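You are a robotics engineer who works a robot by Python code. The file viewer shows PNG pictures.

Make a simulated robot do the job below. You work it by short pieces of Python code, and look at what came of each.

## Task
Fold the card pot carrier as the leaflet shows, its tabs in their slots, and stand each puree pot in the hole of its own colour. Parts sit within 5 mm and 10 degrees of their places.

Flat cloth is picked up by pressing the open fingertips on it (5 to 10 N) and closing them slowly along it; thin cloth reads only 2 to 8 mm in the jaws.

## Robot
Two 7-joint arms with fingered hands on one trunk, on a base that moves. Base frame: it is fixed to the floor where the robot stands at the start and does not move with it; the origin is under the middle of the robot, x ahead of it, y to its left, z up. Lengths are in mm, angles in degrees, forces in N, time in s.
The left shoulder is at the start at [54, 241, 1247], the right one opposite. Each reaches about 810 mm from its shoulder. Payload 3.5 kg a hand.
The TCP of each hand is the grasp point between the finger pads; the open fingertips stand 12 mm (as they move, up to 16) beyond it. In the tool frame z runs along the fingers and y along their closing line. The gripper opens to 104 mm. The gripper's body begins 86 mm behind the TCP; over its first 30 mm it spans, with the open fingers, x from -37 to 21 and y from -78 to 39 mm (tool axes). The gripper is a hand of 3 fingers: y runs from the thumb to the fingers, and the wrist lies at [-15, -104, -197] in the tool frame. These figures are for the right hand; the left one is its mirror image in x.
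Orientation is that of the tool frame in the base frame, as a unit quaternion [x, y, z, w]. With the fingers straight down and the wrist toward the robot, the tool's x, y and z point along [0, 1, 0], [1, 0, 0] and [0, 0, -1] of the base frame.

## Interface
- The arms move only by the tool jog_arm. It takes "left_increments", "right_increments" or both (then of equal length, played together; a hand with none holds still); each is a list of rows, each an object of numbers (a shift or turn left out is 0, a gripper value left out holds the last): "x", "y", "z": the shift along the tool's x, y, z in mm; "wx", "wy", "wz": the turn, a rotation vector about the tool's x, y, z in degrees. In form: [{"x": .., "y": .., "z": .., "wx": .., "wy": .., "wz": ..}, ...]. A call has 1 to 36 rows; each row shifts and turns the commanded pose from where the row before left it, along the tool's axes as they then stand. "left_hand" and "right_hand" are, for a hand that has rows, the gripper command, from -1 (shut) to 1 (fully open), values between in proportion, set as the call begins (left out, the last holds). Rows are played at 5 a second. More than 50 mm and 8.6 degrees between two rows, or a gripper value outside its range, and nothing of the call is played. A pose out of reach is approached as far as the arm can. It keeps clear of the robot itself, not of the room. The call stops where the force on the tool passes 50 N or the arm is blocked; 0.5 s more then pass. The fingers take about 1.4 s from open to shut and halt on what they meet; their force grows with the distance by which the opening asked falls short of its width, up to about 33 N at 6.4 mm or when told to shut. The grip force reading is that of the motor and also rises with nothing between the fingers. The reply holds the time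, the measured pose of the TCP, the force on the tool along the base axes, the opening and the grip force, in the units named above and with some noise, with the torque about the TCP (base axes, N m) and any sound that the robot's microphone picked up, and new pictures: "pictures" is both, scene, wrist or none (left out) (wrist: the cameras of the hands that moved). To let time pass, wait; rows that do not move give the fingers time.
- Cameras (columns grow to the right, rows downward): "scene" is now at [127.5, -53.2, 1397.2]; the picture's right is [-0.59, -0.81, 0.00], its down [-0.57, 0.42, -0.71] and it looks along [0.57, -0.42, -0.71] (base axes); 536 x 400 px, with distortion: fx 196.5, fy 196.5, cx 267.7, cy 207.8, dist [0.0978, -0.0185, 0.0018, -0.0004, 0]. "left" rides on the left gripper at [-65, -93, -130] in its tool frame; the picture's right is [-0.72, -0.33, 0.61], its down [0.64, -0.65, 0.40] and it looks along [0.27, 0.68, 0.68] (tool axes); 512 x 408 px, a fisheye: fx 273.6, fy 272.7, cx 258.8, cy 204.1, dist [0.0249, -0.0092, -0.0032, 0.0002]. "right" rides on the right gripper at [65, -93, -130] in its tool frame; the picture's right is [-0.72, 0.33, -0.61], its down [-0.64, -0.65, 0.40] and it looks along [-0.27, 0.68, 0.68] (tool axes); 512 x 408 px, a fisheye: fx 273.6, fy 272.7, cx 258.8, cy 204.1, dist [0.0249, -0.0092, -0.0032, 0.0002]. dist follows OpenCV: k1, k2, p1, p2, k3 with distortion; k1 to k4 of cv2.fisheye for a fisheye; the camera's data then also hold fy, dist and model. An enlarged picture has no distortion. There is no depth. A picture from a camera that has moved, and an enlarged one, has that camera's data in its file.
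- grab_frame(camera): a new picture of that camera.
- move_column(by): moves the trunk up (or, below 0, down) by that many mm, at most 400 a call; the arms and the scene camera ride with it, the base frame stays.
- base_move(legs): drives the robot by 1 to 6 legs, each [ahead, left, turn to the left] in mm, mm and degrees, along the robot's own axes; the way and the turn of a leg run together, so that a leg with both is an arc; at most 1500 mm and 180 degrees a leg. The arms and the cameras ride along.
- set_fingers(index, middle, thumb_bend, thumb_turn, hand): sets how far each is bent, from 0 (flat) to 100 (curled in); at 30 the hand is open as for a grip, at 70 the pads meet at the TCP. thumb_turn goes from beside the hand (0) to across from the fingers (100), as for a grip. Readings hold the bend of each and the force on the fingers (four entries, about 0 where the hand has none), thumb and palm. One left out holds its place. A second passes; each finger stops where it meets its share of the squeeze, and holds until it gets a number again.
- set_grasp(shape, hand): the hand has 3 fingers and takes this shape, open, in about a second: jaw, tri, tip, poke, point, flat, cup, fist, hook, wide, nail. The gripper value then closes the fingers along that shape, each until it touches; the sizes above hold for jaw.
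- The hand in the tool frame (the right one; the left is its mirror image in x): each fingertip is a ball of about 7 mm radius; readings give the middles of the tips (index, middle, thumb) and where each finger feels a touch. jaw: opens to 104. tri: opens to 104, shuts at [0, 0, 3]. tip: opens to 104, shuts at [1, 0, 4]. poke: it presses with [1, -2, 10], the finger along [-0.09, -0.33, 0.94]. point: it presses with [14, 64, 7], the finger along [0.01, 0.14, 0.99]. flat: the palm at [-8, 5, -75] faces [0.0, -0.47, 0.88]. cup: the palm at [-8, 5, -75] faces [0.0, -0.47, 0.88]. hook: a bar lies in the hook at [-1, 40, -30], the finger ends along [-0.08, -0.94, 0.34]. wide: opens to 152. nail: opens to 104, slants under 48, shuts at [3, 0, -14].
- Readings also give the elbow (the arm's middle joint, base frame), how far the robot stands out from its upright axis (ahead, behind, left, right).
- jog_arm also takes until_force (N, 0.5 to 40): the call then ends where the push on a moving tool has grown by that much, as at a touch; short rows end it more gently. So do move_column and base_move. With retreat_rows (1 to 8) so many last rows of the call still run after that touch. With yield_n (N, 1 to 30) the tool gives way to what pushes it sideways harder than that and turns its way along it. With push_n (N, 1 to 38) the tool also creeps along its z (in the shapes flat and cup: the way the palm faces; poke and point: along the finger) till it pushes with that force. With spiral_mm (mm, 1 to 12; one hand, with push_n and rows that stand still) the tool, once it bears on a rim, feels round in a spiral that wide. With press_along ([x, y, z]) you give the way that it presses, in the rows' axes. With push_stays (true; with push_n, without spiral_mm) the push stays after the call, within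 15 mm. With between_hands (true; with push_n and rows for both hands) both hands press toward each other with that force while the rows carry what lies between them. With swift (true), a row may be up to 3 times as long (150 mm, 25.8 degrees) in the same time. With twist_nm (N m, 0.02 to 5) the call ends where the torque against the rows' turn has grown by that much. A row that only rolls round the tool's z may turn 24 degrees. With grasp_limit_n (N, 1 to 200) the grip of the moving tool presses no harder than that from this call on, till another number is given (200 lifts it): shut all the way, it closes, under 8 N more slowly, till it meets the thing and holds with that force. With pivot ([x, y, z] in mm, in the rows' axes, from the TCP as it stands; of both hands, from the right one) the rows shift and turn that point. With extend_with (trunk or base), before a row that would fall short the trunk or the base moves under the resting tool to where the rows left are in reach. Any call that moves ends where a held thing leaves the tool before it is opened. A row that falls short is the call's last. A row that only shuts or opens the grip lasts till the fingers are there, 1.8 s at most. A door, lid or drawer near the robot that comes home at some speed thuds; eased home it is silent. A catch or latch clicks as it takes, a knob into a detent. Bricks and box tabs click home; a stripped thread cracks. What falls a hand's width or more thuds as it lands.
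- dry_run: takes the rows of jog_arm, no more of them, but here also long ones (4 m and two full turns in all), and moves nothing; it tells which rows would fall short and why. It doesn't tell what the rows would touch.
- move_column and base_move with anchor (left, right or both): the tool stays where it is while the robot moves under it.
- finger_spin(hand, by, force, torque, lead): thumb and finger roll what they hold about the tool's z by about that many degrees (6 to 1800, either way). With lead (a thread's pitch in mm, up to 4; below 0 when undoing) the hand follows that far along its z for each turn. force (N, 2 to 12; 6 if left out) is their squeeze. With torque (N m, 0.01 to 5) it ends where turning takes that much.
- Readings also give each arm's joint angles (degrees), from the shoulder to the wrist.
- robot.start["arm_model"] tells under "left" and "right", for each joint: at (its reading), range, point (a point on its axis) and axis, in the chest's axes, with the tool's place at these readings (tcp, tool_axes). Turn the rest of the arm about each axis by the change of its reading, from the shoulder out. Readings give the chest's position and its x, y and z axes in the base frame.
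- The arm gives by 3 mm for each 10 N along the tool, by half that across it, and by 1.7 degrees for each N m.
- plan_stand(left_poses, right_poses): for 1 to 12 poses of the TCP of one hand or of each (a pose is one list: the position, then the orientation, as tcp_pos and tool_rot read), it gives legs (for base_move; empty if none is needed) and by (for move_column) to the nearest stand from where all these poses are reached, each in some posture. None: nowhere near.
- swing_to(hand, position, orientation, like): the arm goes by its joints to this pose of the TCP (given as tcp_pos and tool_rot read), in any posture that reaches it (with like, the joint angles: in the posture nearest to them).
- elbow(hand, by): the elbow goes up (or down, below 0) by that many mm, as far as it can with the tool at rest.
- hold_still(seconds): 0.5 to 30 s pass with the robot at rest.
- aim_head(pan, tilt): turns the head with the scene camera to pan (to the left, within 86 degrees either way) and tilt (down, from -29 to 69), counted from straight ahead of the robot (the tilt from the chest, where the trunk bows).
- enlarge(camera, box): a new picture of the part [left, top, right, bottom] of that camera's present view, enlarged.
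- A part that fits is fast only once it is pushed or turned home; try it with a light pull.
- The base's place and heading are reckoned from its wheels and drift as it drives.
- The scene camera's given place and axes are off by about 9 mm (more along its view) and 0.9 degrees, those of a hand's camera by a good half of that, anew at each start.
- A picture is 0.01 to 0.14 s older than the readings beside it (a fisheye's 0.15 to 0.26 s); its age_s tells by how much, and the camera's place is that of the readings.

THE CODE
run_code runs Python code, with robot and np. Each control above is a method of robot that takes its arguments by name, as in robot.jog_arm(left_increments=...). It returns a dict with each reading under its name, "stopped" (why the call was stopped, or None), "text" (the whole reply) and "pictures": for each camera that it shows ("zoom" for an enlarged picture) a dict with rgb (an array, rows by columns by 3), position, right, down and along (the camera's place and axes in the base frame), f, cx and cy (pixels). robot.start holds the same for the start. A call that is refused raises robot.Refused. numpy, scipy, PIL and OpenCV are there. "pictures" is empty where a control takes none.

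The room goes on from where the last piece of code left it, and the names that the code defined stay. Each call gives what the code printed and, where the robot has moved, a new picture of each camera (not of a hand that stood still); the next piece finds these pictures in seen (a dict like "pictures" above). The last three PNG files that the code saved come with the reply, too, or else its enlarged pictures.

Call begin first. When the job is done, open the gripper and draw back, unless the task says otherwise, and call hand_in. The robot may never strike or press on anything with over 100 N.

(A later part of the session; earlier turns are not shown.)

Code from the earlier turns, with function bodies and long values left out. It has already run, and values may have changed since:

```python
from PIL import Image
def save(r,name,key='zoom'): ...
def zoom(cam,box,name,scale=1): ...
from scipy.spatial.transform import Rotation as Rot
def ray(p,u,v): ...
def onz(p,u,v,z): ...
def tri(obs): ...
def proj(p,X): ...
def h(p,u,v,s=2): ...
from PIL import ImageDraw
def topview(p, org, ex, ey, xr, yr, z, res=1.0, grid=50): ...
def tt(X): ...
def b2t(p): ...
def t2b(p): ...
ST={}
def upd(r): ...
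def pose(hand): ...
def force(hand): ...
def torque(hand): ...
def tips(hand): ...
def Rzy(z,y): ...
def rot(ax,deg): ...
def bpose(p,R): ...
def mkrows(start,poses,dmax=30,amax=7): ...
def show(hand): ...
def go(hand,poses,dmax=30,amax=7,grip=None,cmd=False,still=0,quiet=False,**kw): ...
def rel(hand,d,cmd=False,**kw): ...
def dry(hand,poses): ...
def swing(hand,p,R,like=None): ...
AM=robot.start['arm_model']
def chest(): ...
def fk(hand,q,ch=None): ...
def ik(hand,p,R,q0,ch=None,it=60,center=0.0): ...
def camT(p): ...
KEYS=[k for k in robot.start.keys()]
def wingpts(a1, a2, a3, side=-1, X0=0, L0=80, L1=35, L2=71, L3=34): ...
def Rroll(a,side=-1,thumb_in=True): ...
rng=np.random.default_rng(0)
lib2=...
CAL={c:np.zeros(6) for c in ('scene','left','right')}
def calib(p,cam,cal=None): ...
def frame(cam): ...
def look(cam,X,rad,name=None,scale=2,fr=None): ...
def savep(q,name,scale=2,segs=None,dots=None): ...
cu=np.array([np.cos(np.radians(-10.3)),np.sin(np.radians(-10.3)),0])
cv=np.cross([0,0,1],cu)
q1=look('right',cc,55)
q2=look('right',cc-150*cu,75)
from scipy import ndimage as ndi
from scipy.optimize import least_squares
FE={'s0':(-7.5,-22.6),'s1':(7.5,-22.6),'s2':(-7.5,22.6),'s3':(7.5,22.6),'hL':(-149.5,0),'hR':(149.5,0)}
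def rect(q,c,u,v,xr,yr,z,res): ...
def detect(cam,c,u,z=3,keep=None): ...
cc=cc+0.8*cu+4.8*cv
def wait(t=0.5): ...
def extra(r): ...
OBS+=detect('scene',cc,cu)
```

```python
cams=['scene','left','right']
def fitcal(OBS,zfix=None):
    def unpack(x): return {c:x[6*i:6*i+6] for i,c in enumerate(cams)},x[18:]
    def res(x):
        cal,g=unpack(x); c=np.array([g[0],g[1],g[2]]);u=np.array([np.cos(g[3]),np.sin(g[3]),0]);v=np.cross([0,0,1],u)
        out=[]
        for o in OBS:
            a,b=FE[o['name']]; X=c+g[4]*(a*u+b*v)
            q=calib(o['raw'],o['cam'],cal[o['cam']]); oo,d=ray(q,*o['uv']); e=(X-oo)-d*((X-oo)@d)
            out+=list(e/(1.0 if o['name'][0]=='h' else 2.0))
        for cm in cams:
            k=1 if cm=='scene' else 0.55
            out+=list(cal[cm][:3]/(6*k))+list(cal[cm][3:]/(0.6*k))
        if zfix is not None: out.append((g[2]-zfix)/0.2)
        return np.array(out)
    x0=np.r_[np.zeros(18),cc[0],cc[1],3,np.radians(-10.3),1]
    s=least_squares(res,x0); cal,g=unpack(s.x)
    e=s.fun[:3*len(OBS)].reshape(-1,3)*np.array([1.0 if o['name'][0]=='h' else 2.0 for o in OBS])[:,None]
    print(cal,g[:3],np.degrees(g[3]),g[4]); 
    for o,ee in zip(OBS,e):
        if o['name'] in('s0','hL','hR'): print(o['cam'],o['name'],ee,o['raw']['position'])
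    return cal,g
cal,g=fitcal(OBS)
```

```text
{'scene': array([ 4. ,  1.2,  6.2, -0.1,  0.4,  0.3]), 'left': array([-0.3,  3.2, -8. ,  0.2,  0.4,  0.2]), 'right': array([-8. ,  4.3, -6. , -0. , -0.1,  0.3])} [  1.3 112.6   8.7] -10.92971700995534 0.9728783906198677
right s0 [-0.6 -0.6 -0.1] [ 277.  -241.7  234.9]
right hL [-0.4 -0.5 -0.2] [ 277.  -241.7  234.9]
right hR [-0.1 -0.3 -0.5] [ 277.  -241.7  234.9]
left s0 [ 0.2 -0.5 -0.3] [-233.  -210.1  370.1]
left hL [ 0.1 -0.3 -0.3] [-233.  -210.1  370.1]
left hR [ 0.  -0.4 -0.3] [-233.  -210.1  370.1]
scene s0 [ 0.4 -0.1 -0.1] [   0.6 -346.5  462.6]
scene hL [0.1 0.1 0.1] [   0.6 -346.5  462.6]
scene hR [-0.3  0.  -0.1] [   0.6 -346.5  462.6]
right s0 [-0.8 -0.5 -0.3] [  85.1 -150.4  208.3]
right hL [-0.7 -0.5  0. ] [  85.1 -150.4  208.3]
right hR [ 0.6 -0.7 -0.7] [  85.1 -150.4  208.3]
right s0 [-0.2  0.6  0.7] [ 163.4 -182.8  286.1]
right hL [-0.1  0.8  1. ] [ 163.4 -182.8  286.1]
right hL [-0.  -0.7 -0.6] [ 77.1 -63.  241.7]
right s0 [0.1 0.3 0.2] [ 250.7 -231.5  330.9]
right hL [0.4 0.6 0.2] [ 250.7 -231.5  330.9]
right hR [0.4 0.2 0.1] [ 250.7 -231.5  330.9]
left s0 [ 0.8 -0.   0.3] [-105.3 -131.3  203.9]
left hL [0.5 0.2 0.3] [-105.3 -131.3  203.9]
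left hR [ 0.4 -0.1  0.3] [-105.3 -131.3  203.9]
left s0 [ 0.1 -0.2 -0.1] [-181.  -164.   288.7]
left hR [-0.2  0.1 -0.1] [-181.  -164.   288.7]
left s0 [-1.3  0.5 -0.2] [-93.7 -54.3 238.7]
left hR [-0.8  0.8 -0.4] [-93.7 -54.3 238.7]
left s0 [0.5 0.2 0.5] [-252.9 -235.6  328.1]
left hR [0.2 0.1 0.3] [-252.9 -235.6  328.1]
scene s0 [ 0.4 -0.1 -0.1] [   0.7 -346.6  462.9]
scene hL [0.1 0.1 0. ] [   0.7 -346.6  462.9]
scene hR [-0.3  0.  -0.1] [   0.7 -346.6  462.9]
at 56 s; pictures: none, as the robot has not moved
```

```python
CAL.update(cal); cc=np.array([g[0],g[1],g[2]]); cu=np.array([np.cos(g[3]),np.sin(g[3]),0]); cv=np.cross([0,0,1],cu)
Rp=Rzy([0,0,-1],-cu); Rp=Rp@rot('x',-0.9)
print(np.array(ST['right_fingertips'])@Rp.T)
r=go('right',[([60,60,120],Rzy([0,0,-1],[-1,0.4,0])),(cc+[0,0,60],Rp),(cc+[0,0,30],Rp)])
wait()
r=rel('right',[0,0,-30],dmax=1.5,until_force=2.5); wait(); show('right'); print(tips('right')); print(r['text'])
```

```text
[[-58.6   5.2  -2.1]
 [-55.5  22.5  -3.1]
 [ 58.2 -11.7  -2.8]]
right p [  2.  114.2  37.5] z [-0.014, -0.002, -1.0] y [-0.983, 0.186, 0.013] F [ 0.4 -0.6 -0.9] M [-0.01, -0.03, 0.01] w 103.7 ff [0.1, 0.0, 0.0, 0.1, 0.1, 0.1] q [84.0, -3.0, -56.0, 29.0, 84.0, -70.0, -60.0]
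STOPPED: stopped in row 14 (right hand): the force on the tool changed by as much as was asked; the commanded pose now lies on the row's line, as far along as the tool got
  > right_touch: [-, [-9.7, 62.9, 12.6], -]
  > stopped in row 14 (right hand): the force on the tool changed by as much as was asked; the commanded pose now lies on the row's line, as far along as the tool got
right p [  2.1 112.9  19.2] z [-0.016, -0.002, -1.0] y [-0.982, 0.186, 0.015] F [-0.  -0.4 -0.1] M [0.04, 0.06, 0.0] w 103.8 ff [0.0, 0.8, 0.0, 0.0, 0.0, 0.0] q [87.0, -3.0, -76.0, 23.0, 105.0, -64.0, -65.0]
right p [  2.2 112.9  19.3] z [-0.016, -0.002, -1.0] y [-0.982, 0.186, 0.015] F [-0.4  0.2  0.6] M [0.02, 0.05, 0.01] w 103.8 ff [0.0, 0.6, 0.0, 0.0, 0.0, 0.0] q [87.0, -3.0, -76.0, 23.0, 105.0, -64.0, -65.0]
[[-56.4 117.9  17.2]
 [-53.4 135.2  16.1]
 [ 60.5 101.4  16.5]]
time_s: 63.6
left_tcp_pos: [381.9, -130.4, 1015.7]
left_tool_rot: [0.982, 0.187, 0.001, 0.003]
left_force: [1.1, 0.6, 0.0]
left_wrist_torque: [0.02, -0.05, 0.0]
left_width: 103.5
left_finger_force: 0.0
left_shape: jaw
left_bend: [30.0, 30.0, 30.0, 97.0]
left_finger forces: [0.0, 0.1, 0.0, 0.0, 0.0, 0.0]
left_fingertips: [[-6.4, 58.0, 2.6], [11.4, 58.9, 3.9], [0.0, -58.7, 2.2]]
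left_joint angles: [72.8, 76.7, -40.9, 136.0, 92.2, -73.4, 14.8]
left_elbow: [298.2, 229.2, 1113.3]
right_tcp_pos: [503.6, -440.6, 834.2]
right_tool_rot: [0.295, 0.956, 0.008, 0.0]
right_force: [-0.4, 0.2, -0.1]
right_wrist_torque: [0.04, -0.06, 0.0]
right_width: 103.8
right_finger_force: 0.0
right_shape: jaw
right_bend: [30.0, 30.0, 30.0, 97.0]
right_finger forces: [0.0, 0.8, 0.0, 0.0, 0.0, 0.0]
right_fingertips: [[6.0, 58.5, 3.0], [-11.6, 58.7, 4.0], [0.5, -59.4, 1.9]]
right_touch: [-, [-9.7, 62.9, 12.6], -]
right_joint angles: [87.2, -3.4, -75.9, 22.9, 105.2, -63.7, -65.0]
right_elbow: [180.3, -515.9, 1071.5]
right joints allow a turn about the tool's z of: [130.0, 0.0]
trunk travel left (down, up): [-233.0, 521.0]
robot x, y, heading: [-80.3, -180.4, -25.0]
stands out: [690.0, 240.0, 600.0, 296.0]
chest position: [-20.6, -207.9, 1137.9]
chest axes: [[0.8913, -0.4128, -0.1876], [0.4202, 0.9074, 0.0], [0.1702, -0.0788, 0.9823]]
head pan, tilt: [0.1, 50.0]
stopped in row 14 (right hand): the force on the tool changed by as much as was asked; the commanded pose now lies on the row's line, as far along as the tool got
at 64 s; pictures: scene, right
```

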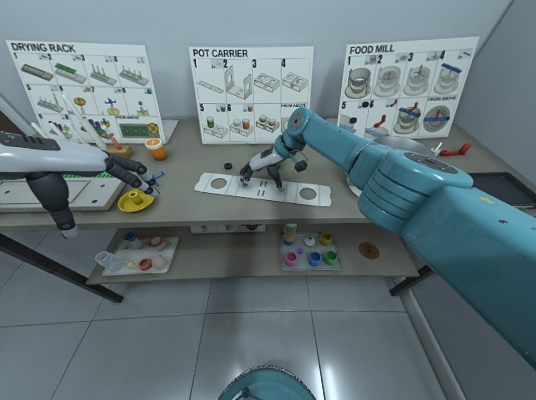

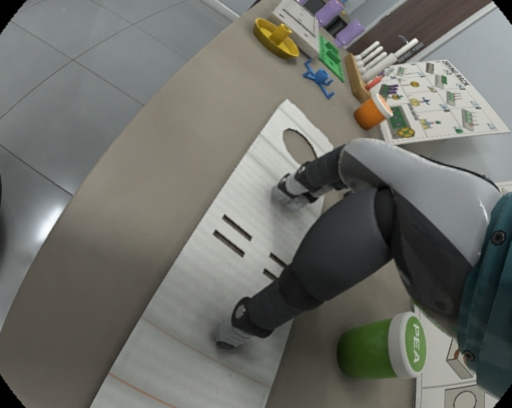

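```python
import io,contextlib
with contextlib.redirect_stdout(io.StringIO()):
    cal,g=fitcal(OBS,zfix=8.3)
CAL.update(cal); print(cal,g)
cc=np.array([g[0],g[1],g[2]]); cu=np.array([np.cos(g[3]),np.sin(g[3]),0]); cv=np.cross([0,0,1],cu)
ZT=5.5
q=look('scene',[0,60,5],300); a=topview(q,(0,0),(1,0),(0,1),(-300,300),(-40,40),ZT,res=0.5,grid=20)
q=look('left',[-50,10,5],200); b=topview(q,(0,0),(1,0),(0,1),(-300,300),(-40,40),ZT,res=0.5,grid=20)
q=look('right',[0,10,5],110); c=topview(q,(0,0),(1,0),(0,1),(-300,300),(-40,40),ZT,res=0.5,grid=20)
def stack(ims,name,horiz=False):
    if horiz:
        W=sum(i.width for i in ims);H=max(i.height for i in ims);o=Image.new('RGB',(W,H));x=0
        for i in ims:o.paste(i,(x,0));x+=i.width
    else:
        W=max(i.width for i in ims);H=sum(i.height for i in ims);o=Image.new('RGB',(W,H));y=0
        for i in ims:o.paste(i,(0,y));y+=i.height
    o.save(name)
stack([a,b,c],'a.png')
q=look('right',tips('right')[2],30,'b.png')
q=look('right',tips('right')[0],30,'c.png')
```

```text
{'scene': array([ 4. ,  1.3,  6.3, -0.2,  0.4,  0.3]), 'left': array([-0.1,  3.4, -7.9,  0.2,  0.4,  0.2]), 'right': array([-8.2,  4.4, -6. , -0. , -0.1,  0.3])} [  1.4 112.7   8.3  -0.2   1. ]
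at 64 s; pictures: a.png, b.png, c.png
```

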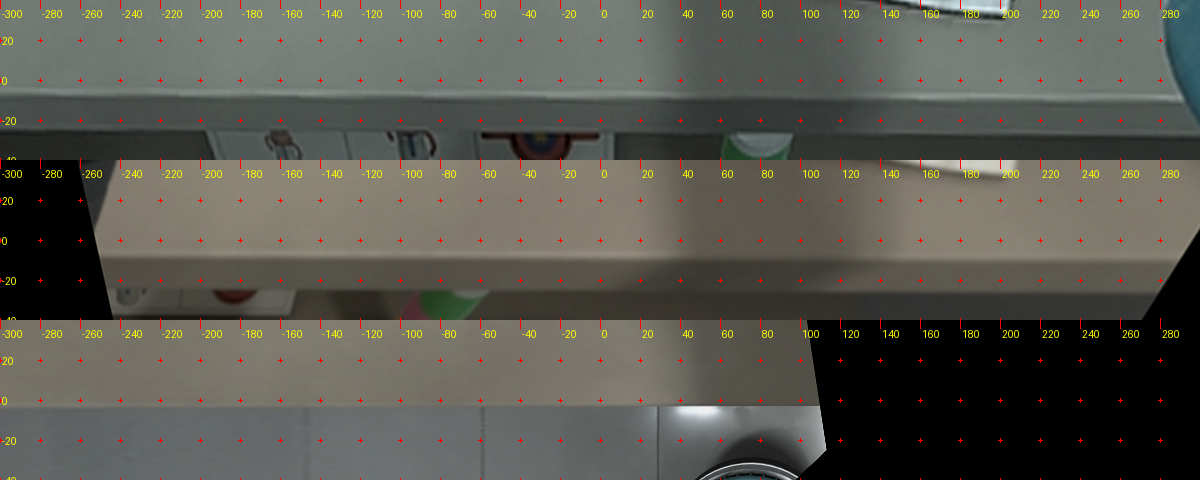

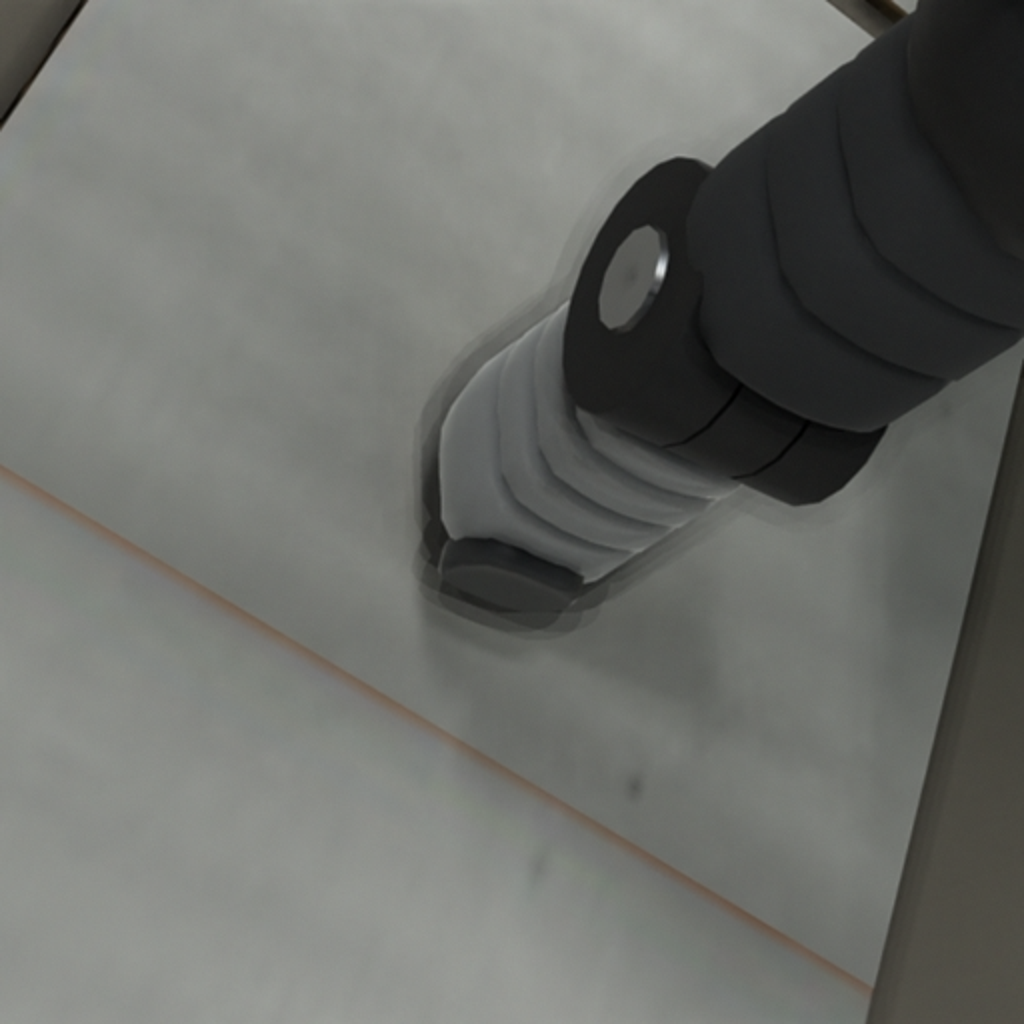

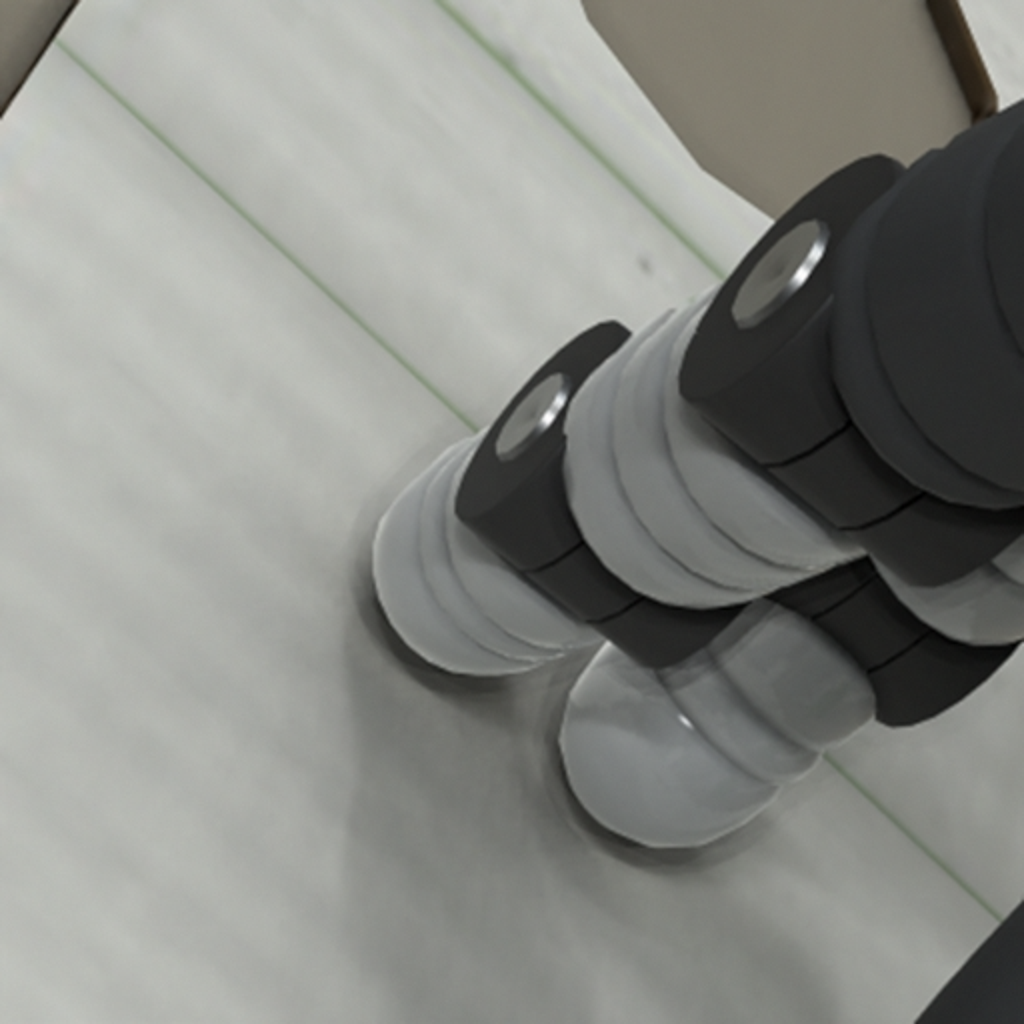

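```python
s=g[4]; print(s)
D=dict(W=95*s/2,L0=79*s,L1=34.6*s,L2=71.4*s,L3=33.5*s,tab=3.2*s,R=27.6*s,sl=(7.5*s,22.6*s,2.4*s,13.3*s)); print(D)
def cardsegs(c,u,angL=(0,0,0),angR=(0,0,0)):
    # outline of the inner (white) face; c = centre of that face of the base
    v=np.cross([0,0,1],u); Z=np.array([0,0,1.]); W=D['W']; S=[]
    S.append([c+a*D['L0']*u+b*W*v for a,b in ((-1,-1),(1,-1),(1,1),(-1,1),(-1,-1))])
    sx,sy,hx,hy=D['sl']
    for i in (-1,1):
        for j in (-1,1): S.append([c+(i*sx+a*hx)*u+(j*sy+b*hy)*v for a,b in ((-1,-1),(1,-1),(1,1),(-1,1),(-1,-1))])
    for sd,ang in ((-1,angL),(1,angR)):
        if ang is None: continue
        p=c+sd*D['L0']*u;a=0
        for k,(L,da) in enumerate(zip((D['L1'],D['L2'],D['L3']),ang)):
            a+=np.radians(da); d=sd*np.cos(a)*u+np.sin(a)*Z
            if k<2: S.append([p-W*v,p+L*d-W*v,p+L*d+W*v,p+W*v])
            if k==1: S.append([p+L/2*d+D['R']*(np.cos(t)*d+np.sin(t)*v) for t in np.radians(np.arange(0,361,30))])
            if k==2:
                T=D['tab']; S.append([p-W*v]+[p+(L+t)*d+y*s*v for t,y in ((0,-44.2),(0,-35),(T,-33),(T,-12.3),(0,-10.3),(0,10.3),(T,12.3),(T,33),(0,35),(0,44.2))]+[p+W*v])
            p=p+L*d
    return [np.array(x) for x in S]
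def dens(S,step=6):
    out=[]
    for x in S:
        o=[x[0]]
        for a,b in zip(x[:-1],x[1:]):
            n=max(1,int(np.linalg.norm(b-a)/step)); o+=[a+(b-a)*i/n for i in range(1,n+1)]
        out.append(np.array(o))
    return out
q=look('right',cc+[-20,-40,0],110); savep(q,'a.png',2,segs=cardsegs(cc,cu),dots=tips('right')); print(q['position'])
q=look('left',cc+[-20,-40,0],150); savep(q,'b.png',2,segs=cardsegs(cc,cu),dots=tips('right'))
q=look('scene',cc+[-20,-40,0],150); savep(q,'c.png',2,segs=cardsegs(cc,cu),dots=tips('right'));
```

```text
0.9733685865493077
{'W': np.float64(46.235007861092114), 'L0': np.float64(76.89611833739531), 'L1': np.float64(33.678553094606045), 'L2': np.float64(69.49851707962057), 'L3': np.float64(32.607847649401805), 'tab': np.float64(3.114779476957785), 'R': np.float64(26.864972988760893), 'sl': (np.float64(7.300264399119808), np.float64(21.998130056014354), np.float64(2.3360846077183384), np.float64(12.945802201105794))}
[ 92.5  26.6 145. ]
at 64 s; pictures: a.png, b.png, c.png
```

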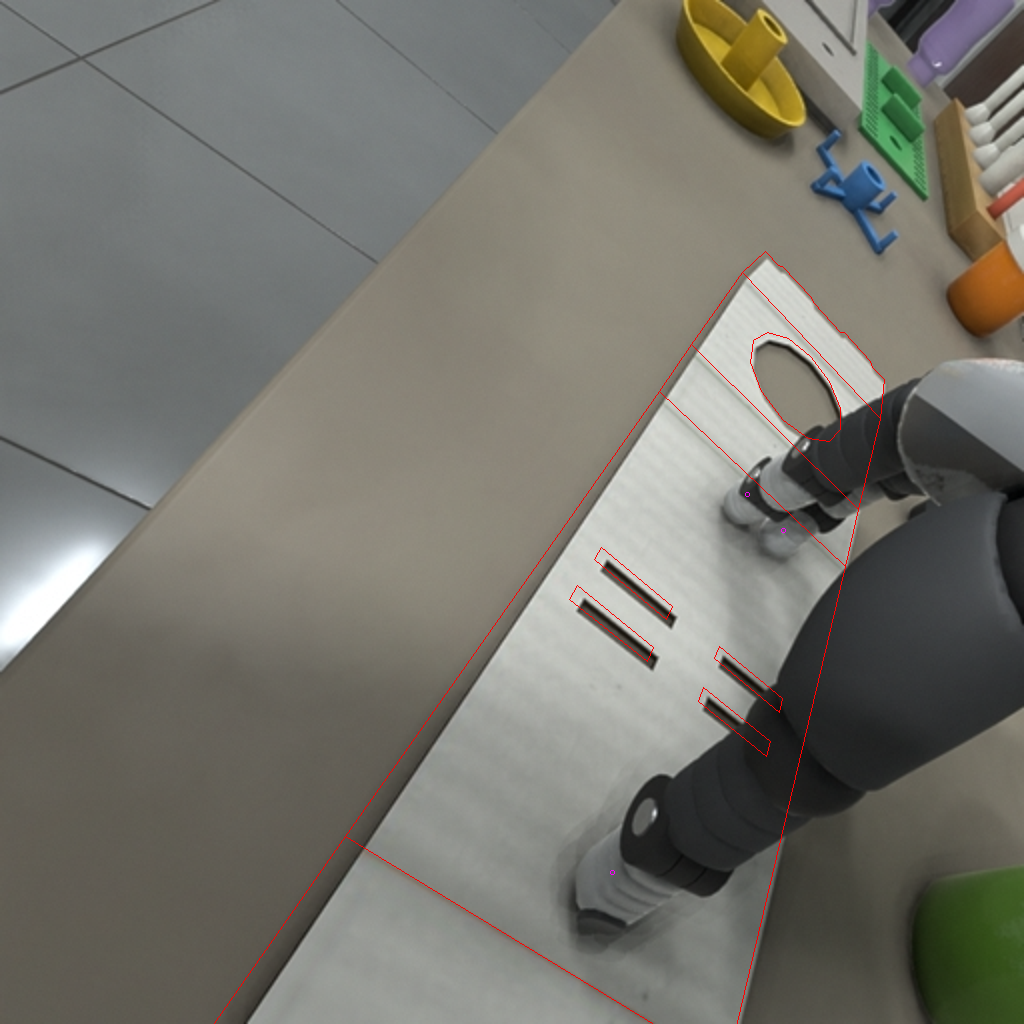

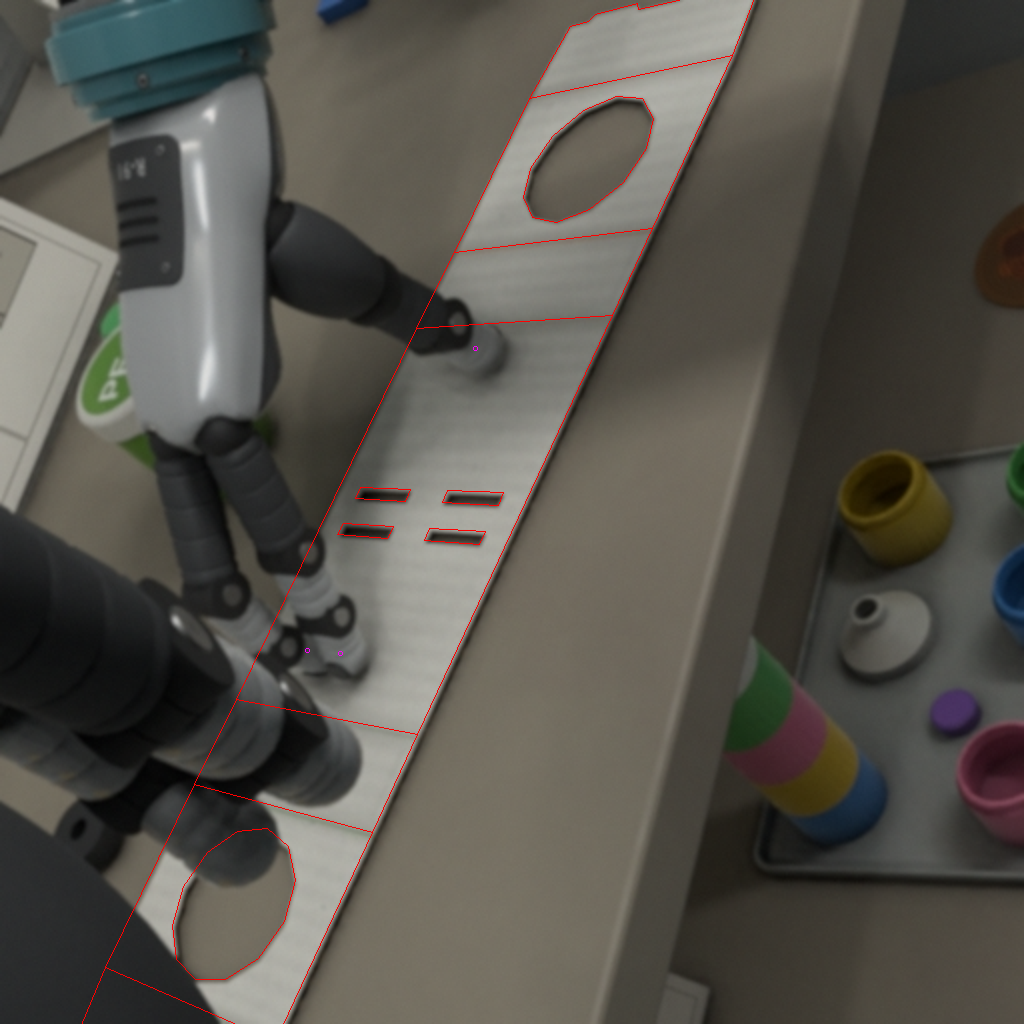

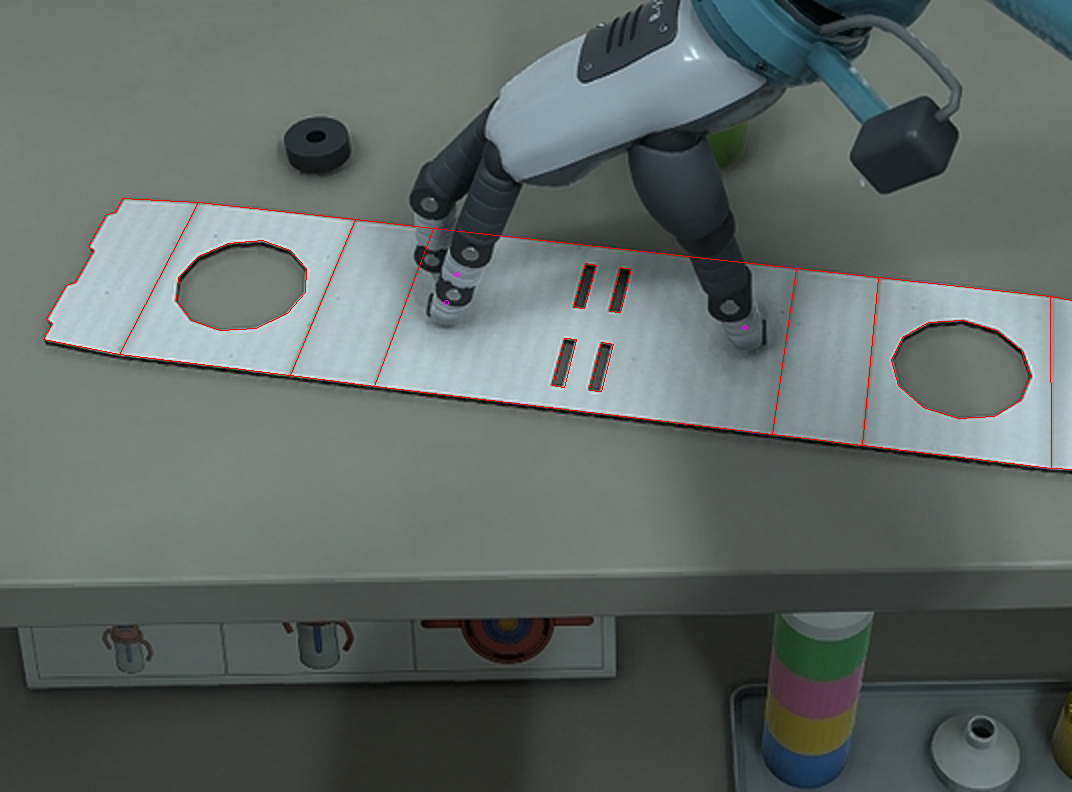

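```python
p,R=pose('right')
tg=[(p+[-3,-25,0],R),(p+[-10,-55,0],rot('z',10.6)@R)]
dry('right',tg)
r=go('right',tg,dmax=4,amax=1.5,push_n=4); wait(); show('right')
c1=cc+[-10,-55,0]; u1=rot('z',10.6)@cu
q=look('scene',c1,260); savep(q,'a.png',2,segs=cardsegs(c1,u1),dots=tips('right'));
```

```text
every row is in reach
right fingertips at the last pose, as now bent (base frame): [[474.0, -353.0, 831.0], [490.0, -359.0, 830.0], [433.0, -463.0, 831.0]]
  > right_touch: [-, [-8.7, 61.9, 10.7], [0.2, -59.8, 9.0]]
right p [-8.7 58.  17.7] z [-0.021, 0.004, -1.0] y [-1.0, 0.009, 0.021] F [1.3 1.  3.5] M [0.06, 0.21, -0.06] w 97.2 ff [0.0, 4.3, 0.0, 0.0, 0.3, 0.0] q [84.0, 8.0, -78.0, 51.0, 102.0, -63.0, -57.0]
right p [-8.6 57.9 18.1] z [-0.022, 0.006, -1.0] y [-1.0, 0.007, 0.022] F [0.6 1.6 4.5] M [0.04, 0.26, -0.04] w 97.3 ff [0.0, 4.2, 0.0, 0.0, 0.1, 0.1] q [84.0, 8.0, -78.0, 51.0, 102.0, -63.0, -57.0]
at 68 s; pictures: scene, right, a.png
```

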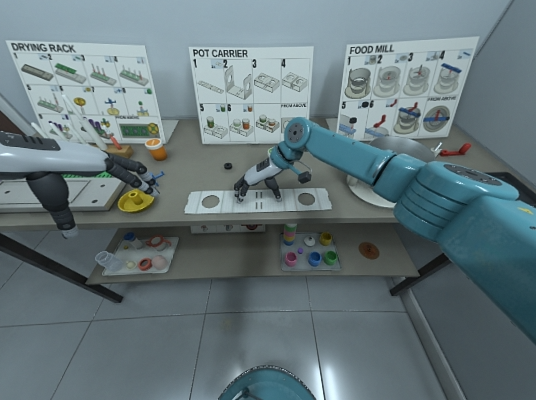

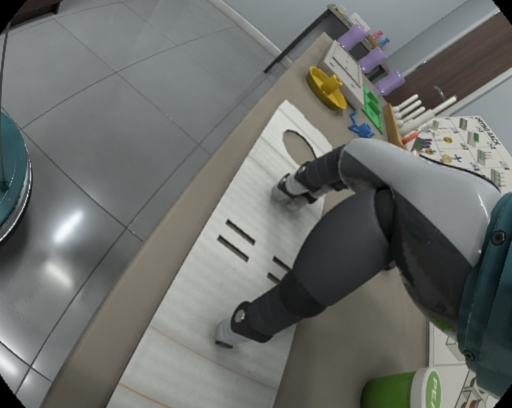

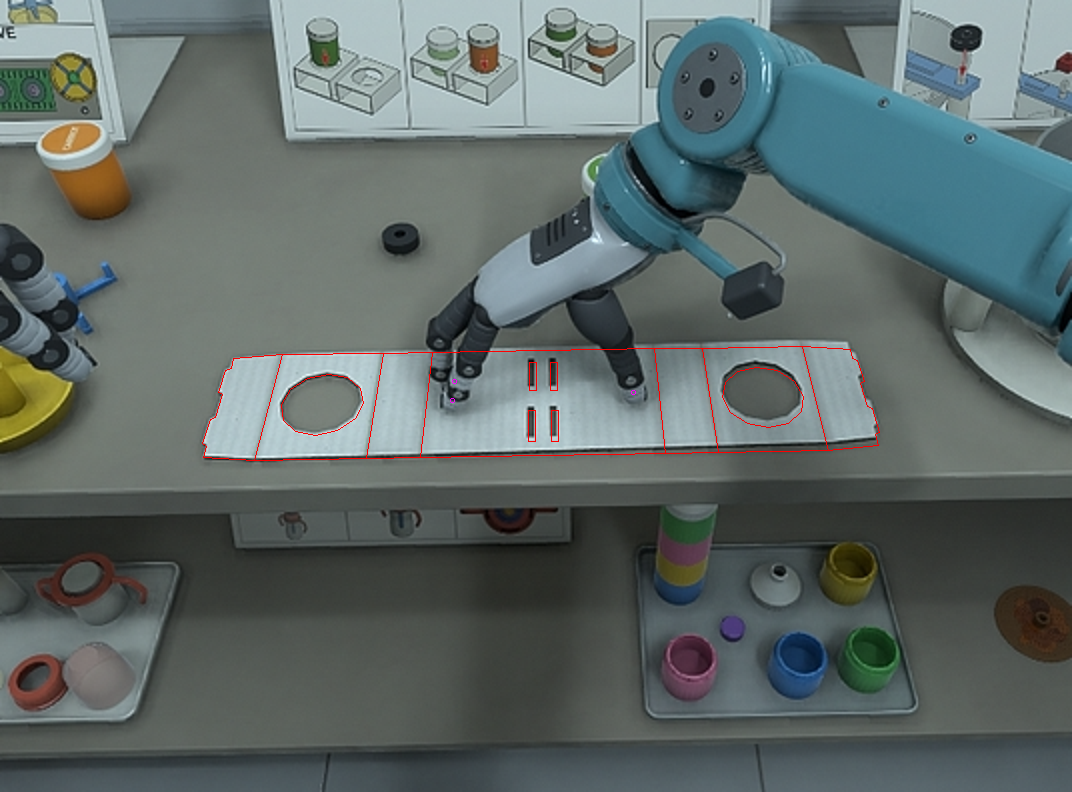

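```python
def cardpose(cam,c,u):
    o=detect(cam,c,u,z=c[2]); A=np.array([FE[x['name']] for x in o])*s; B=np.array([x['X'][:2] for x in o])
    a=A-A.mean(0);b=B-B.mean(0); th=np.arctan2((a[:,0]*b[:,1]-a[:,1]*b[:,0]).sum(),(a*b).sum())
    Rm=np.array([[np.cos(th),-np.sin(th)],[np.sin(th),np.cos(th)]]); t=B.mean(0)-Rm@A.mean(0)
    print('card',t,np.round(np.degrees(th),2),len(o)); return np.r_[t,c[2]],np.array([np.cos(th),np.sin(th),0])
cc,cu=cardpose('scene',c1,u1)
p,R=pose('right'); dth=-0.3-np.degrees(np.arctan2(cu[1],cu[0]))
R=rot('y',-0.6)@R
r=go('right',[(p+[-15-cc[0],12.5-cc[1],0],rot('z',dth)@R)],dmax=3,amax=1.5,push_n=4); wait(); show('right')
cc,cu=cardpose('scene',np.array([-15,12.5,8.3]),np.array([1,0,0.]))
q=look('scene',cc,260); savep(q,'a.png',2,segs=cardsegs(cc,cu),dots=tips('right'));
```

```text
scene [('hL', [-155.3, 60.4]), ('hR', [136.6, 63.2])]
card [-9.3 61.8] 0.55 2
  > right_touch: [-, [-8.9, 61.8, 10.6], -]
right p [-15.    8.6  19.2] z [-0.013, 0.002, -1.0] y [-1.0, 0.019, 0.013] F [-0.5  0.2  2.5] M [0.02, 0.2, -0.06] w 97.1 ff [0.0, 3.3, 0.0, 0.0, 0.0, 0.0] q [82.0, 16.0, -80.0, 72.0, 96.0, -59.0, -42.0]
right p [-15.    8.4  19.5] z [-0.013, 0.002, -1.0] y [-1.0, 0.019, 0.013] F [-0.2  0.2  3.8] M [0.05, 0.25, -0.04] w 97.3 ff [0.0, 3.9, 0.1, 0.0, 0.1, 0.0] q [82.0, 16.0, -80.0, 72.0, 96.0, -59.0, -42.0]
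scene [('hL', [-161.1, 8.7]), ('hR', [130.4, 24.1])]
card [-15.4  16.4] 3.02 2
at 76 s; pictures: scene, right, a.png
```

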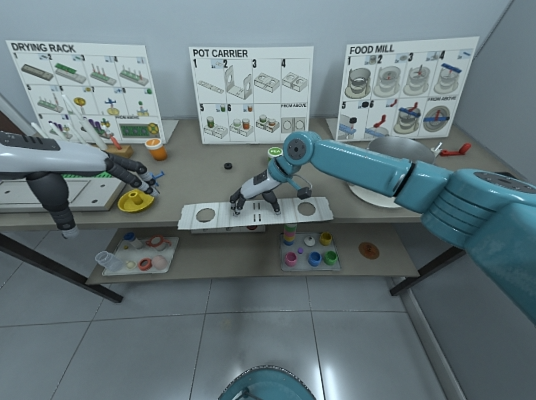

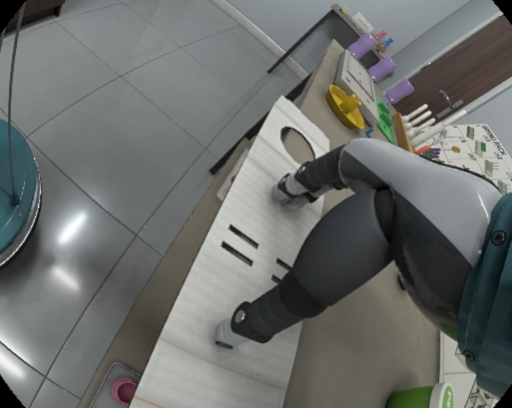

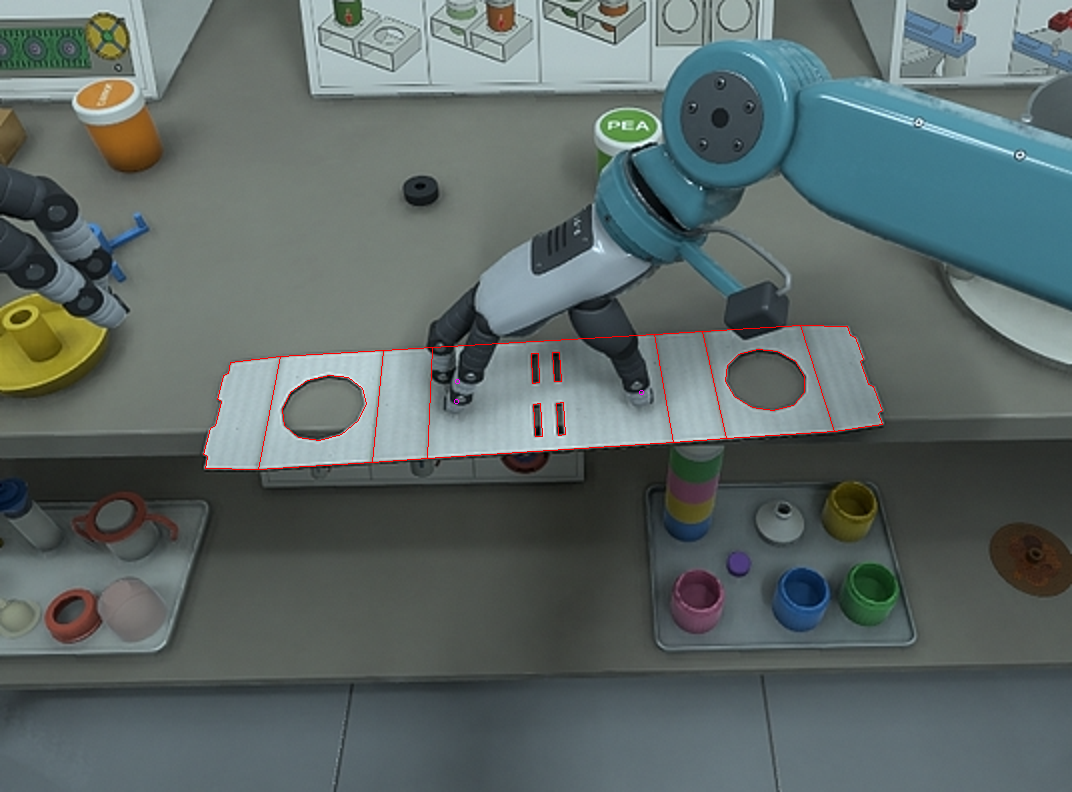

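```python
p,R=pose('right'); R=rot('y',1.6)@R
r=go('right',[(p,R)],amax=0.4,push_n=5,still=4); print(tips('right'))
p,R=pose('right')
r=go('right',[(p+[0,-4,0],rot('z',-3.3)@R)],dmax=1,amax=0.6,push_n=5); wait(); show('right')
cc,cu=cardpose('scene',np.array([-15,12.5,8.3]),np.array([1,0,0.]))
q=look('scene',cc,260); savep(q,'a.png',2,segs=cardsegs(cc,cu),dots=tips('right'));
```

```text
> left_mean force: [0.05, 0.1, -0.11]
  > right_mean force: [-0.26, 0.37, 4.59]
  > right_touch: [-, [-10.7, 62.5, 11.4], [3.9, -63.7, 7.7]]
right p [-14.4   9.9  18.7] z [-0.03, -0.002, -1.0] y [-0.999, 0.021, 0.03] F [ 0.6 -0.7  5. ] M [0.03, -0.12, -0.03] w 94.5 ff [0.0, 1.4, 0.0, 0.1, 3.3, 0.0] q [82.0, 16.0, -80.0, 72.0, 96.0, -58.0, -43.0]
[[-73.1   5.2  17.5]
 [-73.6  22.2  17.8]
 [ 44.1   9.5  16.1]]
  > right_touch: [-, [-10.7, 62.5, 11.1], [3.8, -61.6, 8.3]]
right p [-14.3   5.7  17.7] z [-0.027, 0.002, -1.0] y [-0.997, 0.073, 0.027] F [0.1 1.1 6. ] M [0.01, -0.09, 0.07] w 94.1 ff [0.1, 2.0, 0.0, 0.0, 3.6, 0.0] q [82.0, 18.0, -80.0, 76.0, 94.0, -56.0, -37.0]
right p [-14.3   5.7  17.9] z [-0.029, 0.001, -1.0] y [-0.997, 0.077, 0.029] F [ 1.2 -0.2  6.3] M [0.04, 0.09, 0.05] w 93.4 ff [0.0, 3.4, 0.0, 0.0, 2.4, 0.1] q [82.0, 18.0, -80.0, 76.0, 94.0, -56.0, -37.0]
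scene [('hL', [-162.3, 13.1]), ('hR', [129.4, 13.0])]
card [-16.4  13. ] -0.04 2
at 84 s; pictures: scene, right, a.png
```

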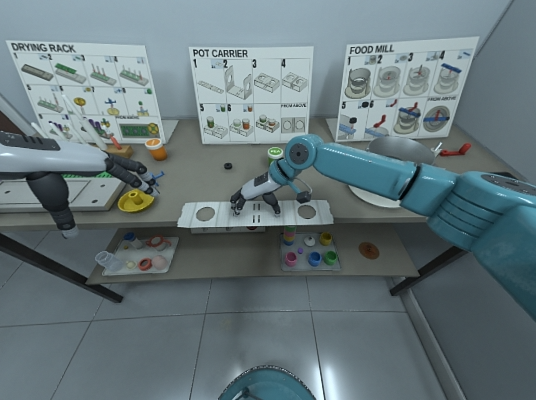

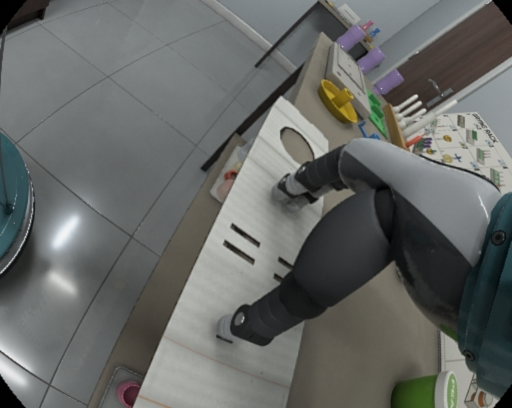

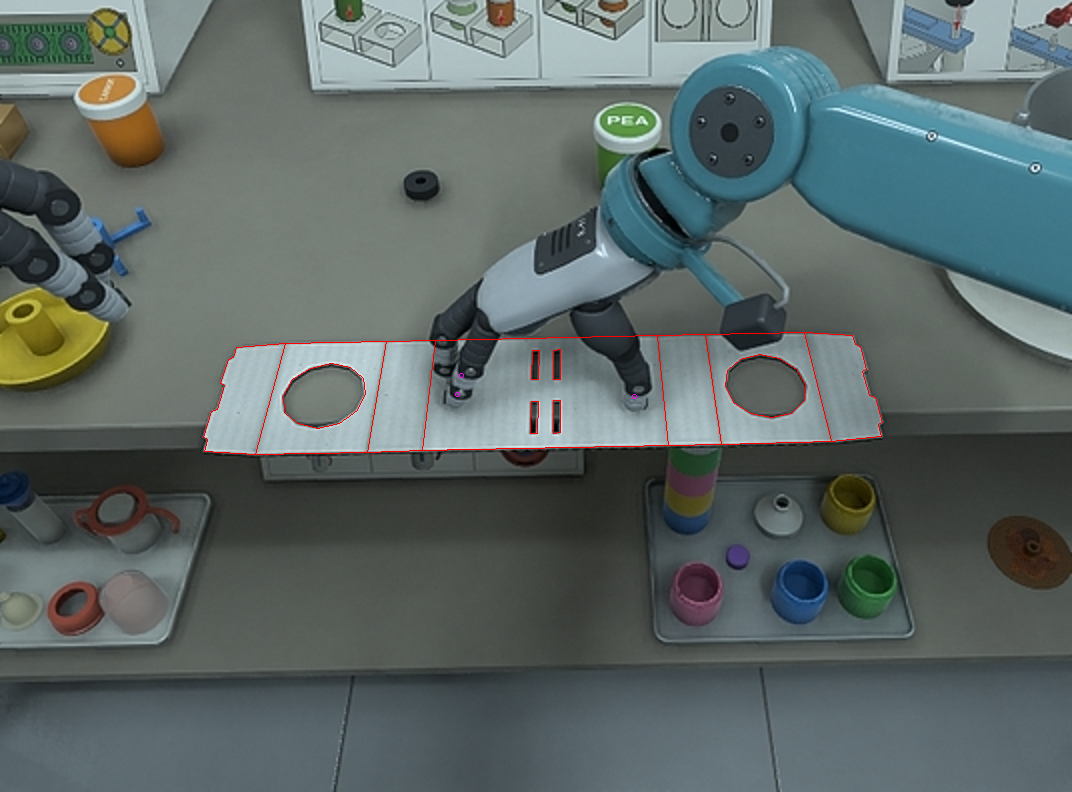

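```python
def panelpose(sd,ang,k,sdist,depth=9,thumb_in=True,c=None,u=None,yaw=0):
    # pose of TCP that pinches panel k (0 wall,1 top,2 flap) at sdist from its root crease
    c=cc if c is None else c; u=cu if u is None else u
    v=np.cross([0,0,1],u);Z=np.array([0,0,1.]); p=c+sd*D['L0']*u;a=0
    for i,L in enumerate((D['L1'],D['L2'],D['L3'])):
        a+=np.radians(ang[i]); d=sd*np.cos(a)*u+np.sin(a)*Z; n=-sd*np.sin(a)*u+np.cos(a)*Z
        if i==k: break
        p=p+L*d
    P=p+sdist*d-1.4*n-(D['W']-depth)*v
    zz=v*np.cos(np.radians(yaw))+d*np.sin(np.radians(yaw))
    return P,Rzy(zz,-n if thumb_in else n)
def search(hand,poses,n=16,ch=None,top=3,center=0.3):
    rg=np.array(AM[hand]['range']);res=[]
    for t in range(n):
        q=rng.uniform(rg[:,0],rg[:,1])*0.9; q[3]=100; q[1]=abs(q[1])*.4; q[0]=abs(q[0])*.4; q[2]*=.4; qs=[];ok=True
        for i,(p,R) in enumerate(poses):
            q,e=ik(hand,p,R,q,ch,it=80 if i==0 else 30,center=center)
            if e>0.01: ok=False;break
            qs.append(q)
        if ok:
            qs=np.array(qs); m=np.minimum(qs-rg[:,0],rg[:,1]-qs).min(); j=np.abs(np.diff(qs,axis=0)).max() if len(qs)>1 else 0
            if not any(np.abs(qs-x[2]).max()<15 for x in res): res.append((m,j,qs))
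    res.sort(key=lambda x:-x[0])
    for m,j,qs in res[:top]: print('margin',round(m),'jump',round(j)); print(np.round(qs).astype(int))
    return res
for ti in (True,False):
    print('thumb in',ti)
    search('left',[panelpose(-1,a,1,20,thumb_in=ti) for a in [(0,0,0),(30,0,0),(60,0,0),(90,0,0),(120,0,0),(90,60,0),(90,90,0),(80,130,0)]])
```

```text
thumb in True
margin 6 jump 27
[[  6  11 -31 125 158  71  35]
 [  5  -3 -33 120 130  76  11]
 [  6  -8 -38 110 105  77  -2]
 [  8  -9 -41  96  84  78 -11]
 [ 11  -7 -43  84  67  79 -20]
 [ 11   1 -43  84  55  73 -34]
 [ 11   9 -43  86  45  63 -50]
 [  8  19 -41  94  38  46 -65]]
thumb in False
margin 3 jump 33
[[   6   13  -34   82   38   65  -35]
 [   4   24  -33   97   33   46  -55]
 [   1   27  -27  112   22   18  -69]
 [   5   29  -30  123    0  -12  -68]
 [  24   34  -51  128  -11  -45  -71]
 [  40   33  -65  129   -7  -74  -86]
 [  49   23  -76  122  -10  -97 -103]
 [  51   16  -83  112  -17 -112 -122]]
margin 2 jump 68
[[  25   28  -69   82 -111  -84  130]
 [  29   40  -72   97 -111  -68  104]
 [  29   48  -69  112 -102  -45   71]
 [  26   46  -59  123  -56  -27    2]
 [  39   41  -69  128  -18  -49  -51]
 [  46   35  -72  129   -7  -74  -80]
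 [  52   24  -79  122   -8  -97 -100]
 [  53   16  -85  112  -15 -113 -120]]
margin 0 jump 81
[[   0  -23   15   82  150  -61 -170]
 [  -2  -23   17   97  123  -58 -170]
 [  -7  -10    4  112  105  -41 -171]
 [   2   24  -25  123   24  -14  -96]
 [  19   30  -45  128   -7  -44  -80]
 [  37   32  -63  129   -8  -73  -89]
 [  48   23  -75  122  -10  -97 -104]
 [  50   16  -82  112  -18 -112 -123]]
at 84 s; pictures: none, as the robot has not moved
```

```python
def handpts(hand,p,R,w=30):
    m=-1 if hand=='left' else 1
    P=[[6*m,w/2+7,4],[-11*m,w/2+7,4],[0,-w/2-7,3]]+[[x*m,y,z] for x in(-28,24) for y in (-60,55) for z in (-50,-120)]+[[65*m+a,-93+b,-130+c] for a in(-20,20) for b in(-20,20) for c in(-20,20)]
    return np.array(P)@R.T+p
def simswing(hand,q1,n=10):
    q0=np.array(ST[hand+'_joint angles'])
    for t in np.linspace(0,1,n+1):
        q=q0+(np.array(q1)-q0)*t; p,R,P,A=fk(hand,q); H=handpts(hand,p,R)
        print(p,'lo',H.min(0),'hi',H.max(0),'wrist',P[5],'elbow',P[3])
p0,R0=panelpose(-1,(0,0,0),0,17)
for tgt in ([-170,-70,90],):
    q1,e=ik('left',tgt,R0,[6,11,-31,125,158,71,35],center=0.3); print(q1,e); simswing('left',q1)
p45,R45=panelpose(-1,(60,0,0),0,17)
q1,e=ik('left',[-220,-70,120],R45,[6,-8,-38,110,105,77,-2],center=0.3); print(q1,e); simswing('left',q1)
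```

```text
[  1.5   4.8 -25.7 144.  158.6  85.6  19.2] 0.05375195161429109
[-233.5 -123.8  199.5] lo [-296.  -264.4  195.6] hi [-177.9  -65.2  349.2] wrist [-318.4 -187.8  396.3] elbow [-529.5 -343.1  298.1]
[-136.6 -145.1  210.6] lo [-251.9 -270.8  202.6] hi [-99.2 -79.4 356.9] wrist [-294.2 -178.2  365.8] elbow [-516.  -317.9  267.6]
[ -64.7 -171.4  249.7] lo [-227.3 -278.4  237.5] hi [-45.1 -91.1 373.4] wrist [-271.  -174.8  335.8] elbow [-498.3 -300.9  232.1]
[ -25.8 -185.5  306.2] lo [-209.9 -280.7  269.5] hi [-11.2 -91.6 400.7] wrist [-249.3 -176.7  307.5] elbow [-477.  -293.   193.6]
[ -20.7 -176.5  362.3] lo [-209.3 -273.1  300. ] hi [ -9.  -78.9 412. ] wrist [-229.3 -183.2  281.6] elbow [-452.2 -294.6  154.3]
[ -43.2 -143.3  397.8] lo [-216.7 -254.6  299.5] hi [-34.3 -58.9 418.6] wrist [-211.2 -193.1  258.7] elbow [-424.5 -305.6  116.7]
[-82.  -95.4 397.5] lo [-234.5 -230.4  288.1] hi [-75.5 -38.9 406.8] wrist [-195.1 -205.5  239.1] elbow [-394.1 -325.2   82.8]
[-123.9  -49.   355.5] lo [-249.5 -215.6  230.3] hi [-109.7  -15.6  364.1] wrist [-181.3 -219.5  222.6] elbow [-361.6 -352.3   54.7]
[-157.   -21.6  277.3] lo [-258.2 -206.8  151.5] hi [-129.4   -3.   308.9] wrist [-169.7 -234.2  209. ] elbow [-327.3 -385.2   33.8]
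[-173.1  -26.5  178.7] lo [-259.3 -207.1   79.1] hi [-141.   -14.3  255.8] wrist [-160.3 -249.   198. ] elbow [-291.9 -421.8   21.5]
[-169.3  -68.6   80.5] lo [-253.6 -217.    26.3] hi [-140.7  -65.1  197.7] wrist [-153.1 -263.6  189. ] elbow [-255.8 -460.1   18.2]
[ -2.7   1.  -30.  137.9 115.3  77.4 -19.2] 0.00040873103109389955
[-233.5 -123.8  199.5] lo [-296.  -264.4  195.6] hi [-177.9  -65.2  349.2] wrist [-318.4 -187.8  396.3] elbow [-529.5 -343.1  298.1]
[-145.7 -129.4  201. ] lo [-254.5 -262.7  192.9] hi [-104.   -74.3  341.6] wrist [-294.1 -174.7  362.1] elbow [-515.  -316.8  265.5]
[ -73.6 -143.3  223.6] lo [-227.1 -265.6  210.4] hi [-53.1 -85.7 355.6] wrist [-269.9 -168.7  327.8] elbow [-496.  -299.7  227.5]
[ -25.5 -153.6  262.9] lo [-200.7 -270.   236.9] hi [ -9.2 -91.3 379.7] wrist [-246.4 -169.2  294.7] elbow [-472.9 -292.8  186.4]
[  -5.8 -151.1  308.1] lo [-177.  -272.5  256.9] hi [  4.1 -87.7 395.1] wrist [-223.7 -175.4  264.2] elbow [-446.  -296.7  144.9]
[ -14.1 -132.2  345.1] lo [-162.3 -269.9  270.5] hi [ -9.5 -76.6 398.6] wrist [-202.4 -186.1  237. ] elbow [-415.8 -311.   105.9]
[ -45.8 -100.3  359.9] lo [-179.7 -267.   259.9] hi [-34.4 -52.9 392.4] wrist [-182.5 -200.1  213.7] elbow [-382.8 -334.6   71.9]
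[-92.6 -65.2 342.9] lo [-220.8 -258.9  239. ] hi [-75.9 -34.4 357.1] wrist [-164.4 -216.3  194.5] elbow [-347.6 -365.9   44.9]
[-144.1  -40.3  291.8] lo [-254.3 -246.4  207.1] hi [-110.6  -20.6  309.8] wrist [-148.2 -233.5  179.2] elbow [-310.7 -402.9   26.8]
[-189.7  -38.9  212.9] lo [-274.9 -231.9  133.3] hi [-129.4  -25.7  288.1] wrist [-134.  -250.7  167.6] elbow [-272.6 -442.9   18.6]
[-220.  -70.  120.] lo [-279.7 -220.    68.2] hi [-144.6  -66.   250. ] wrist [-122.1 -267.3  158.9] elbow [-234.1 -483.3   20.7]
at 84 s; pictures: none, as the robot has not moved
```

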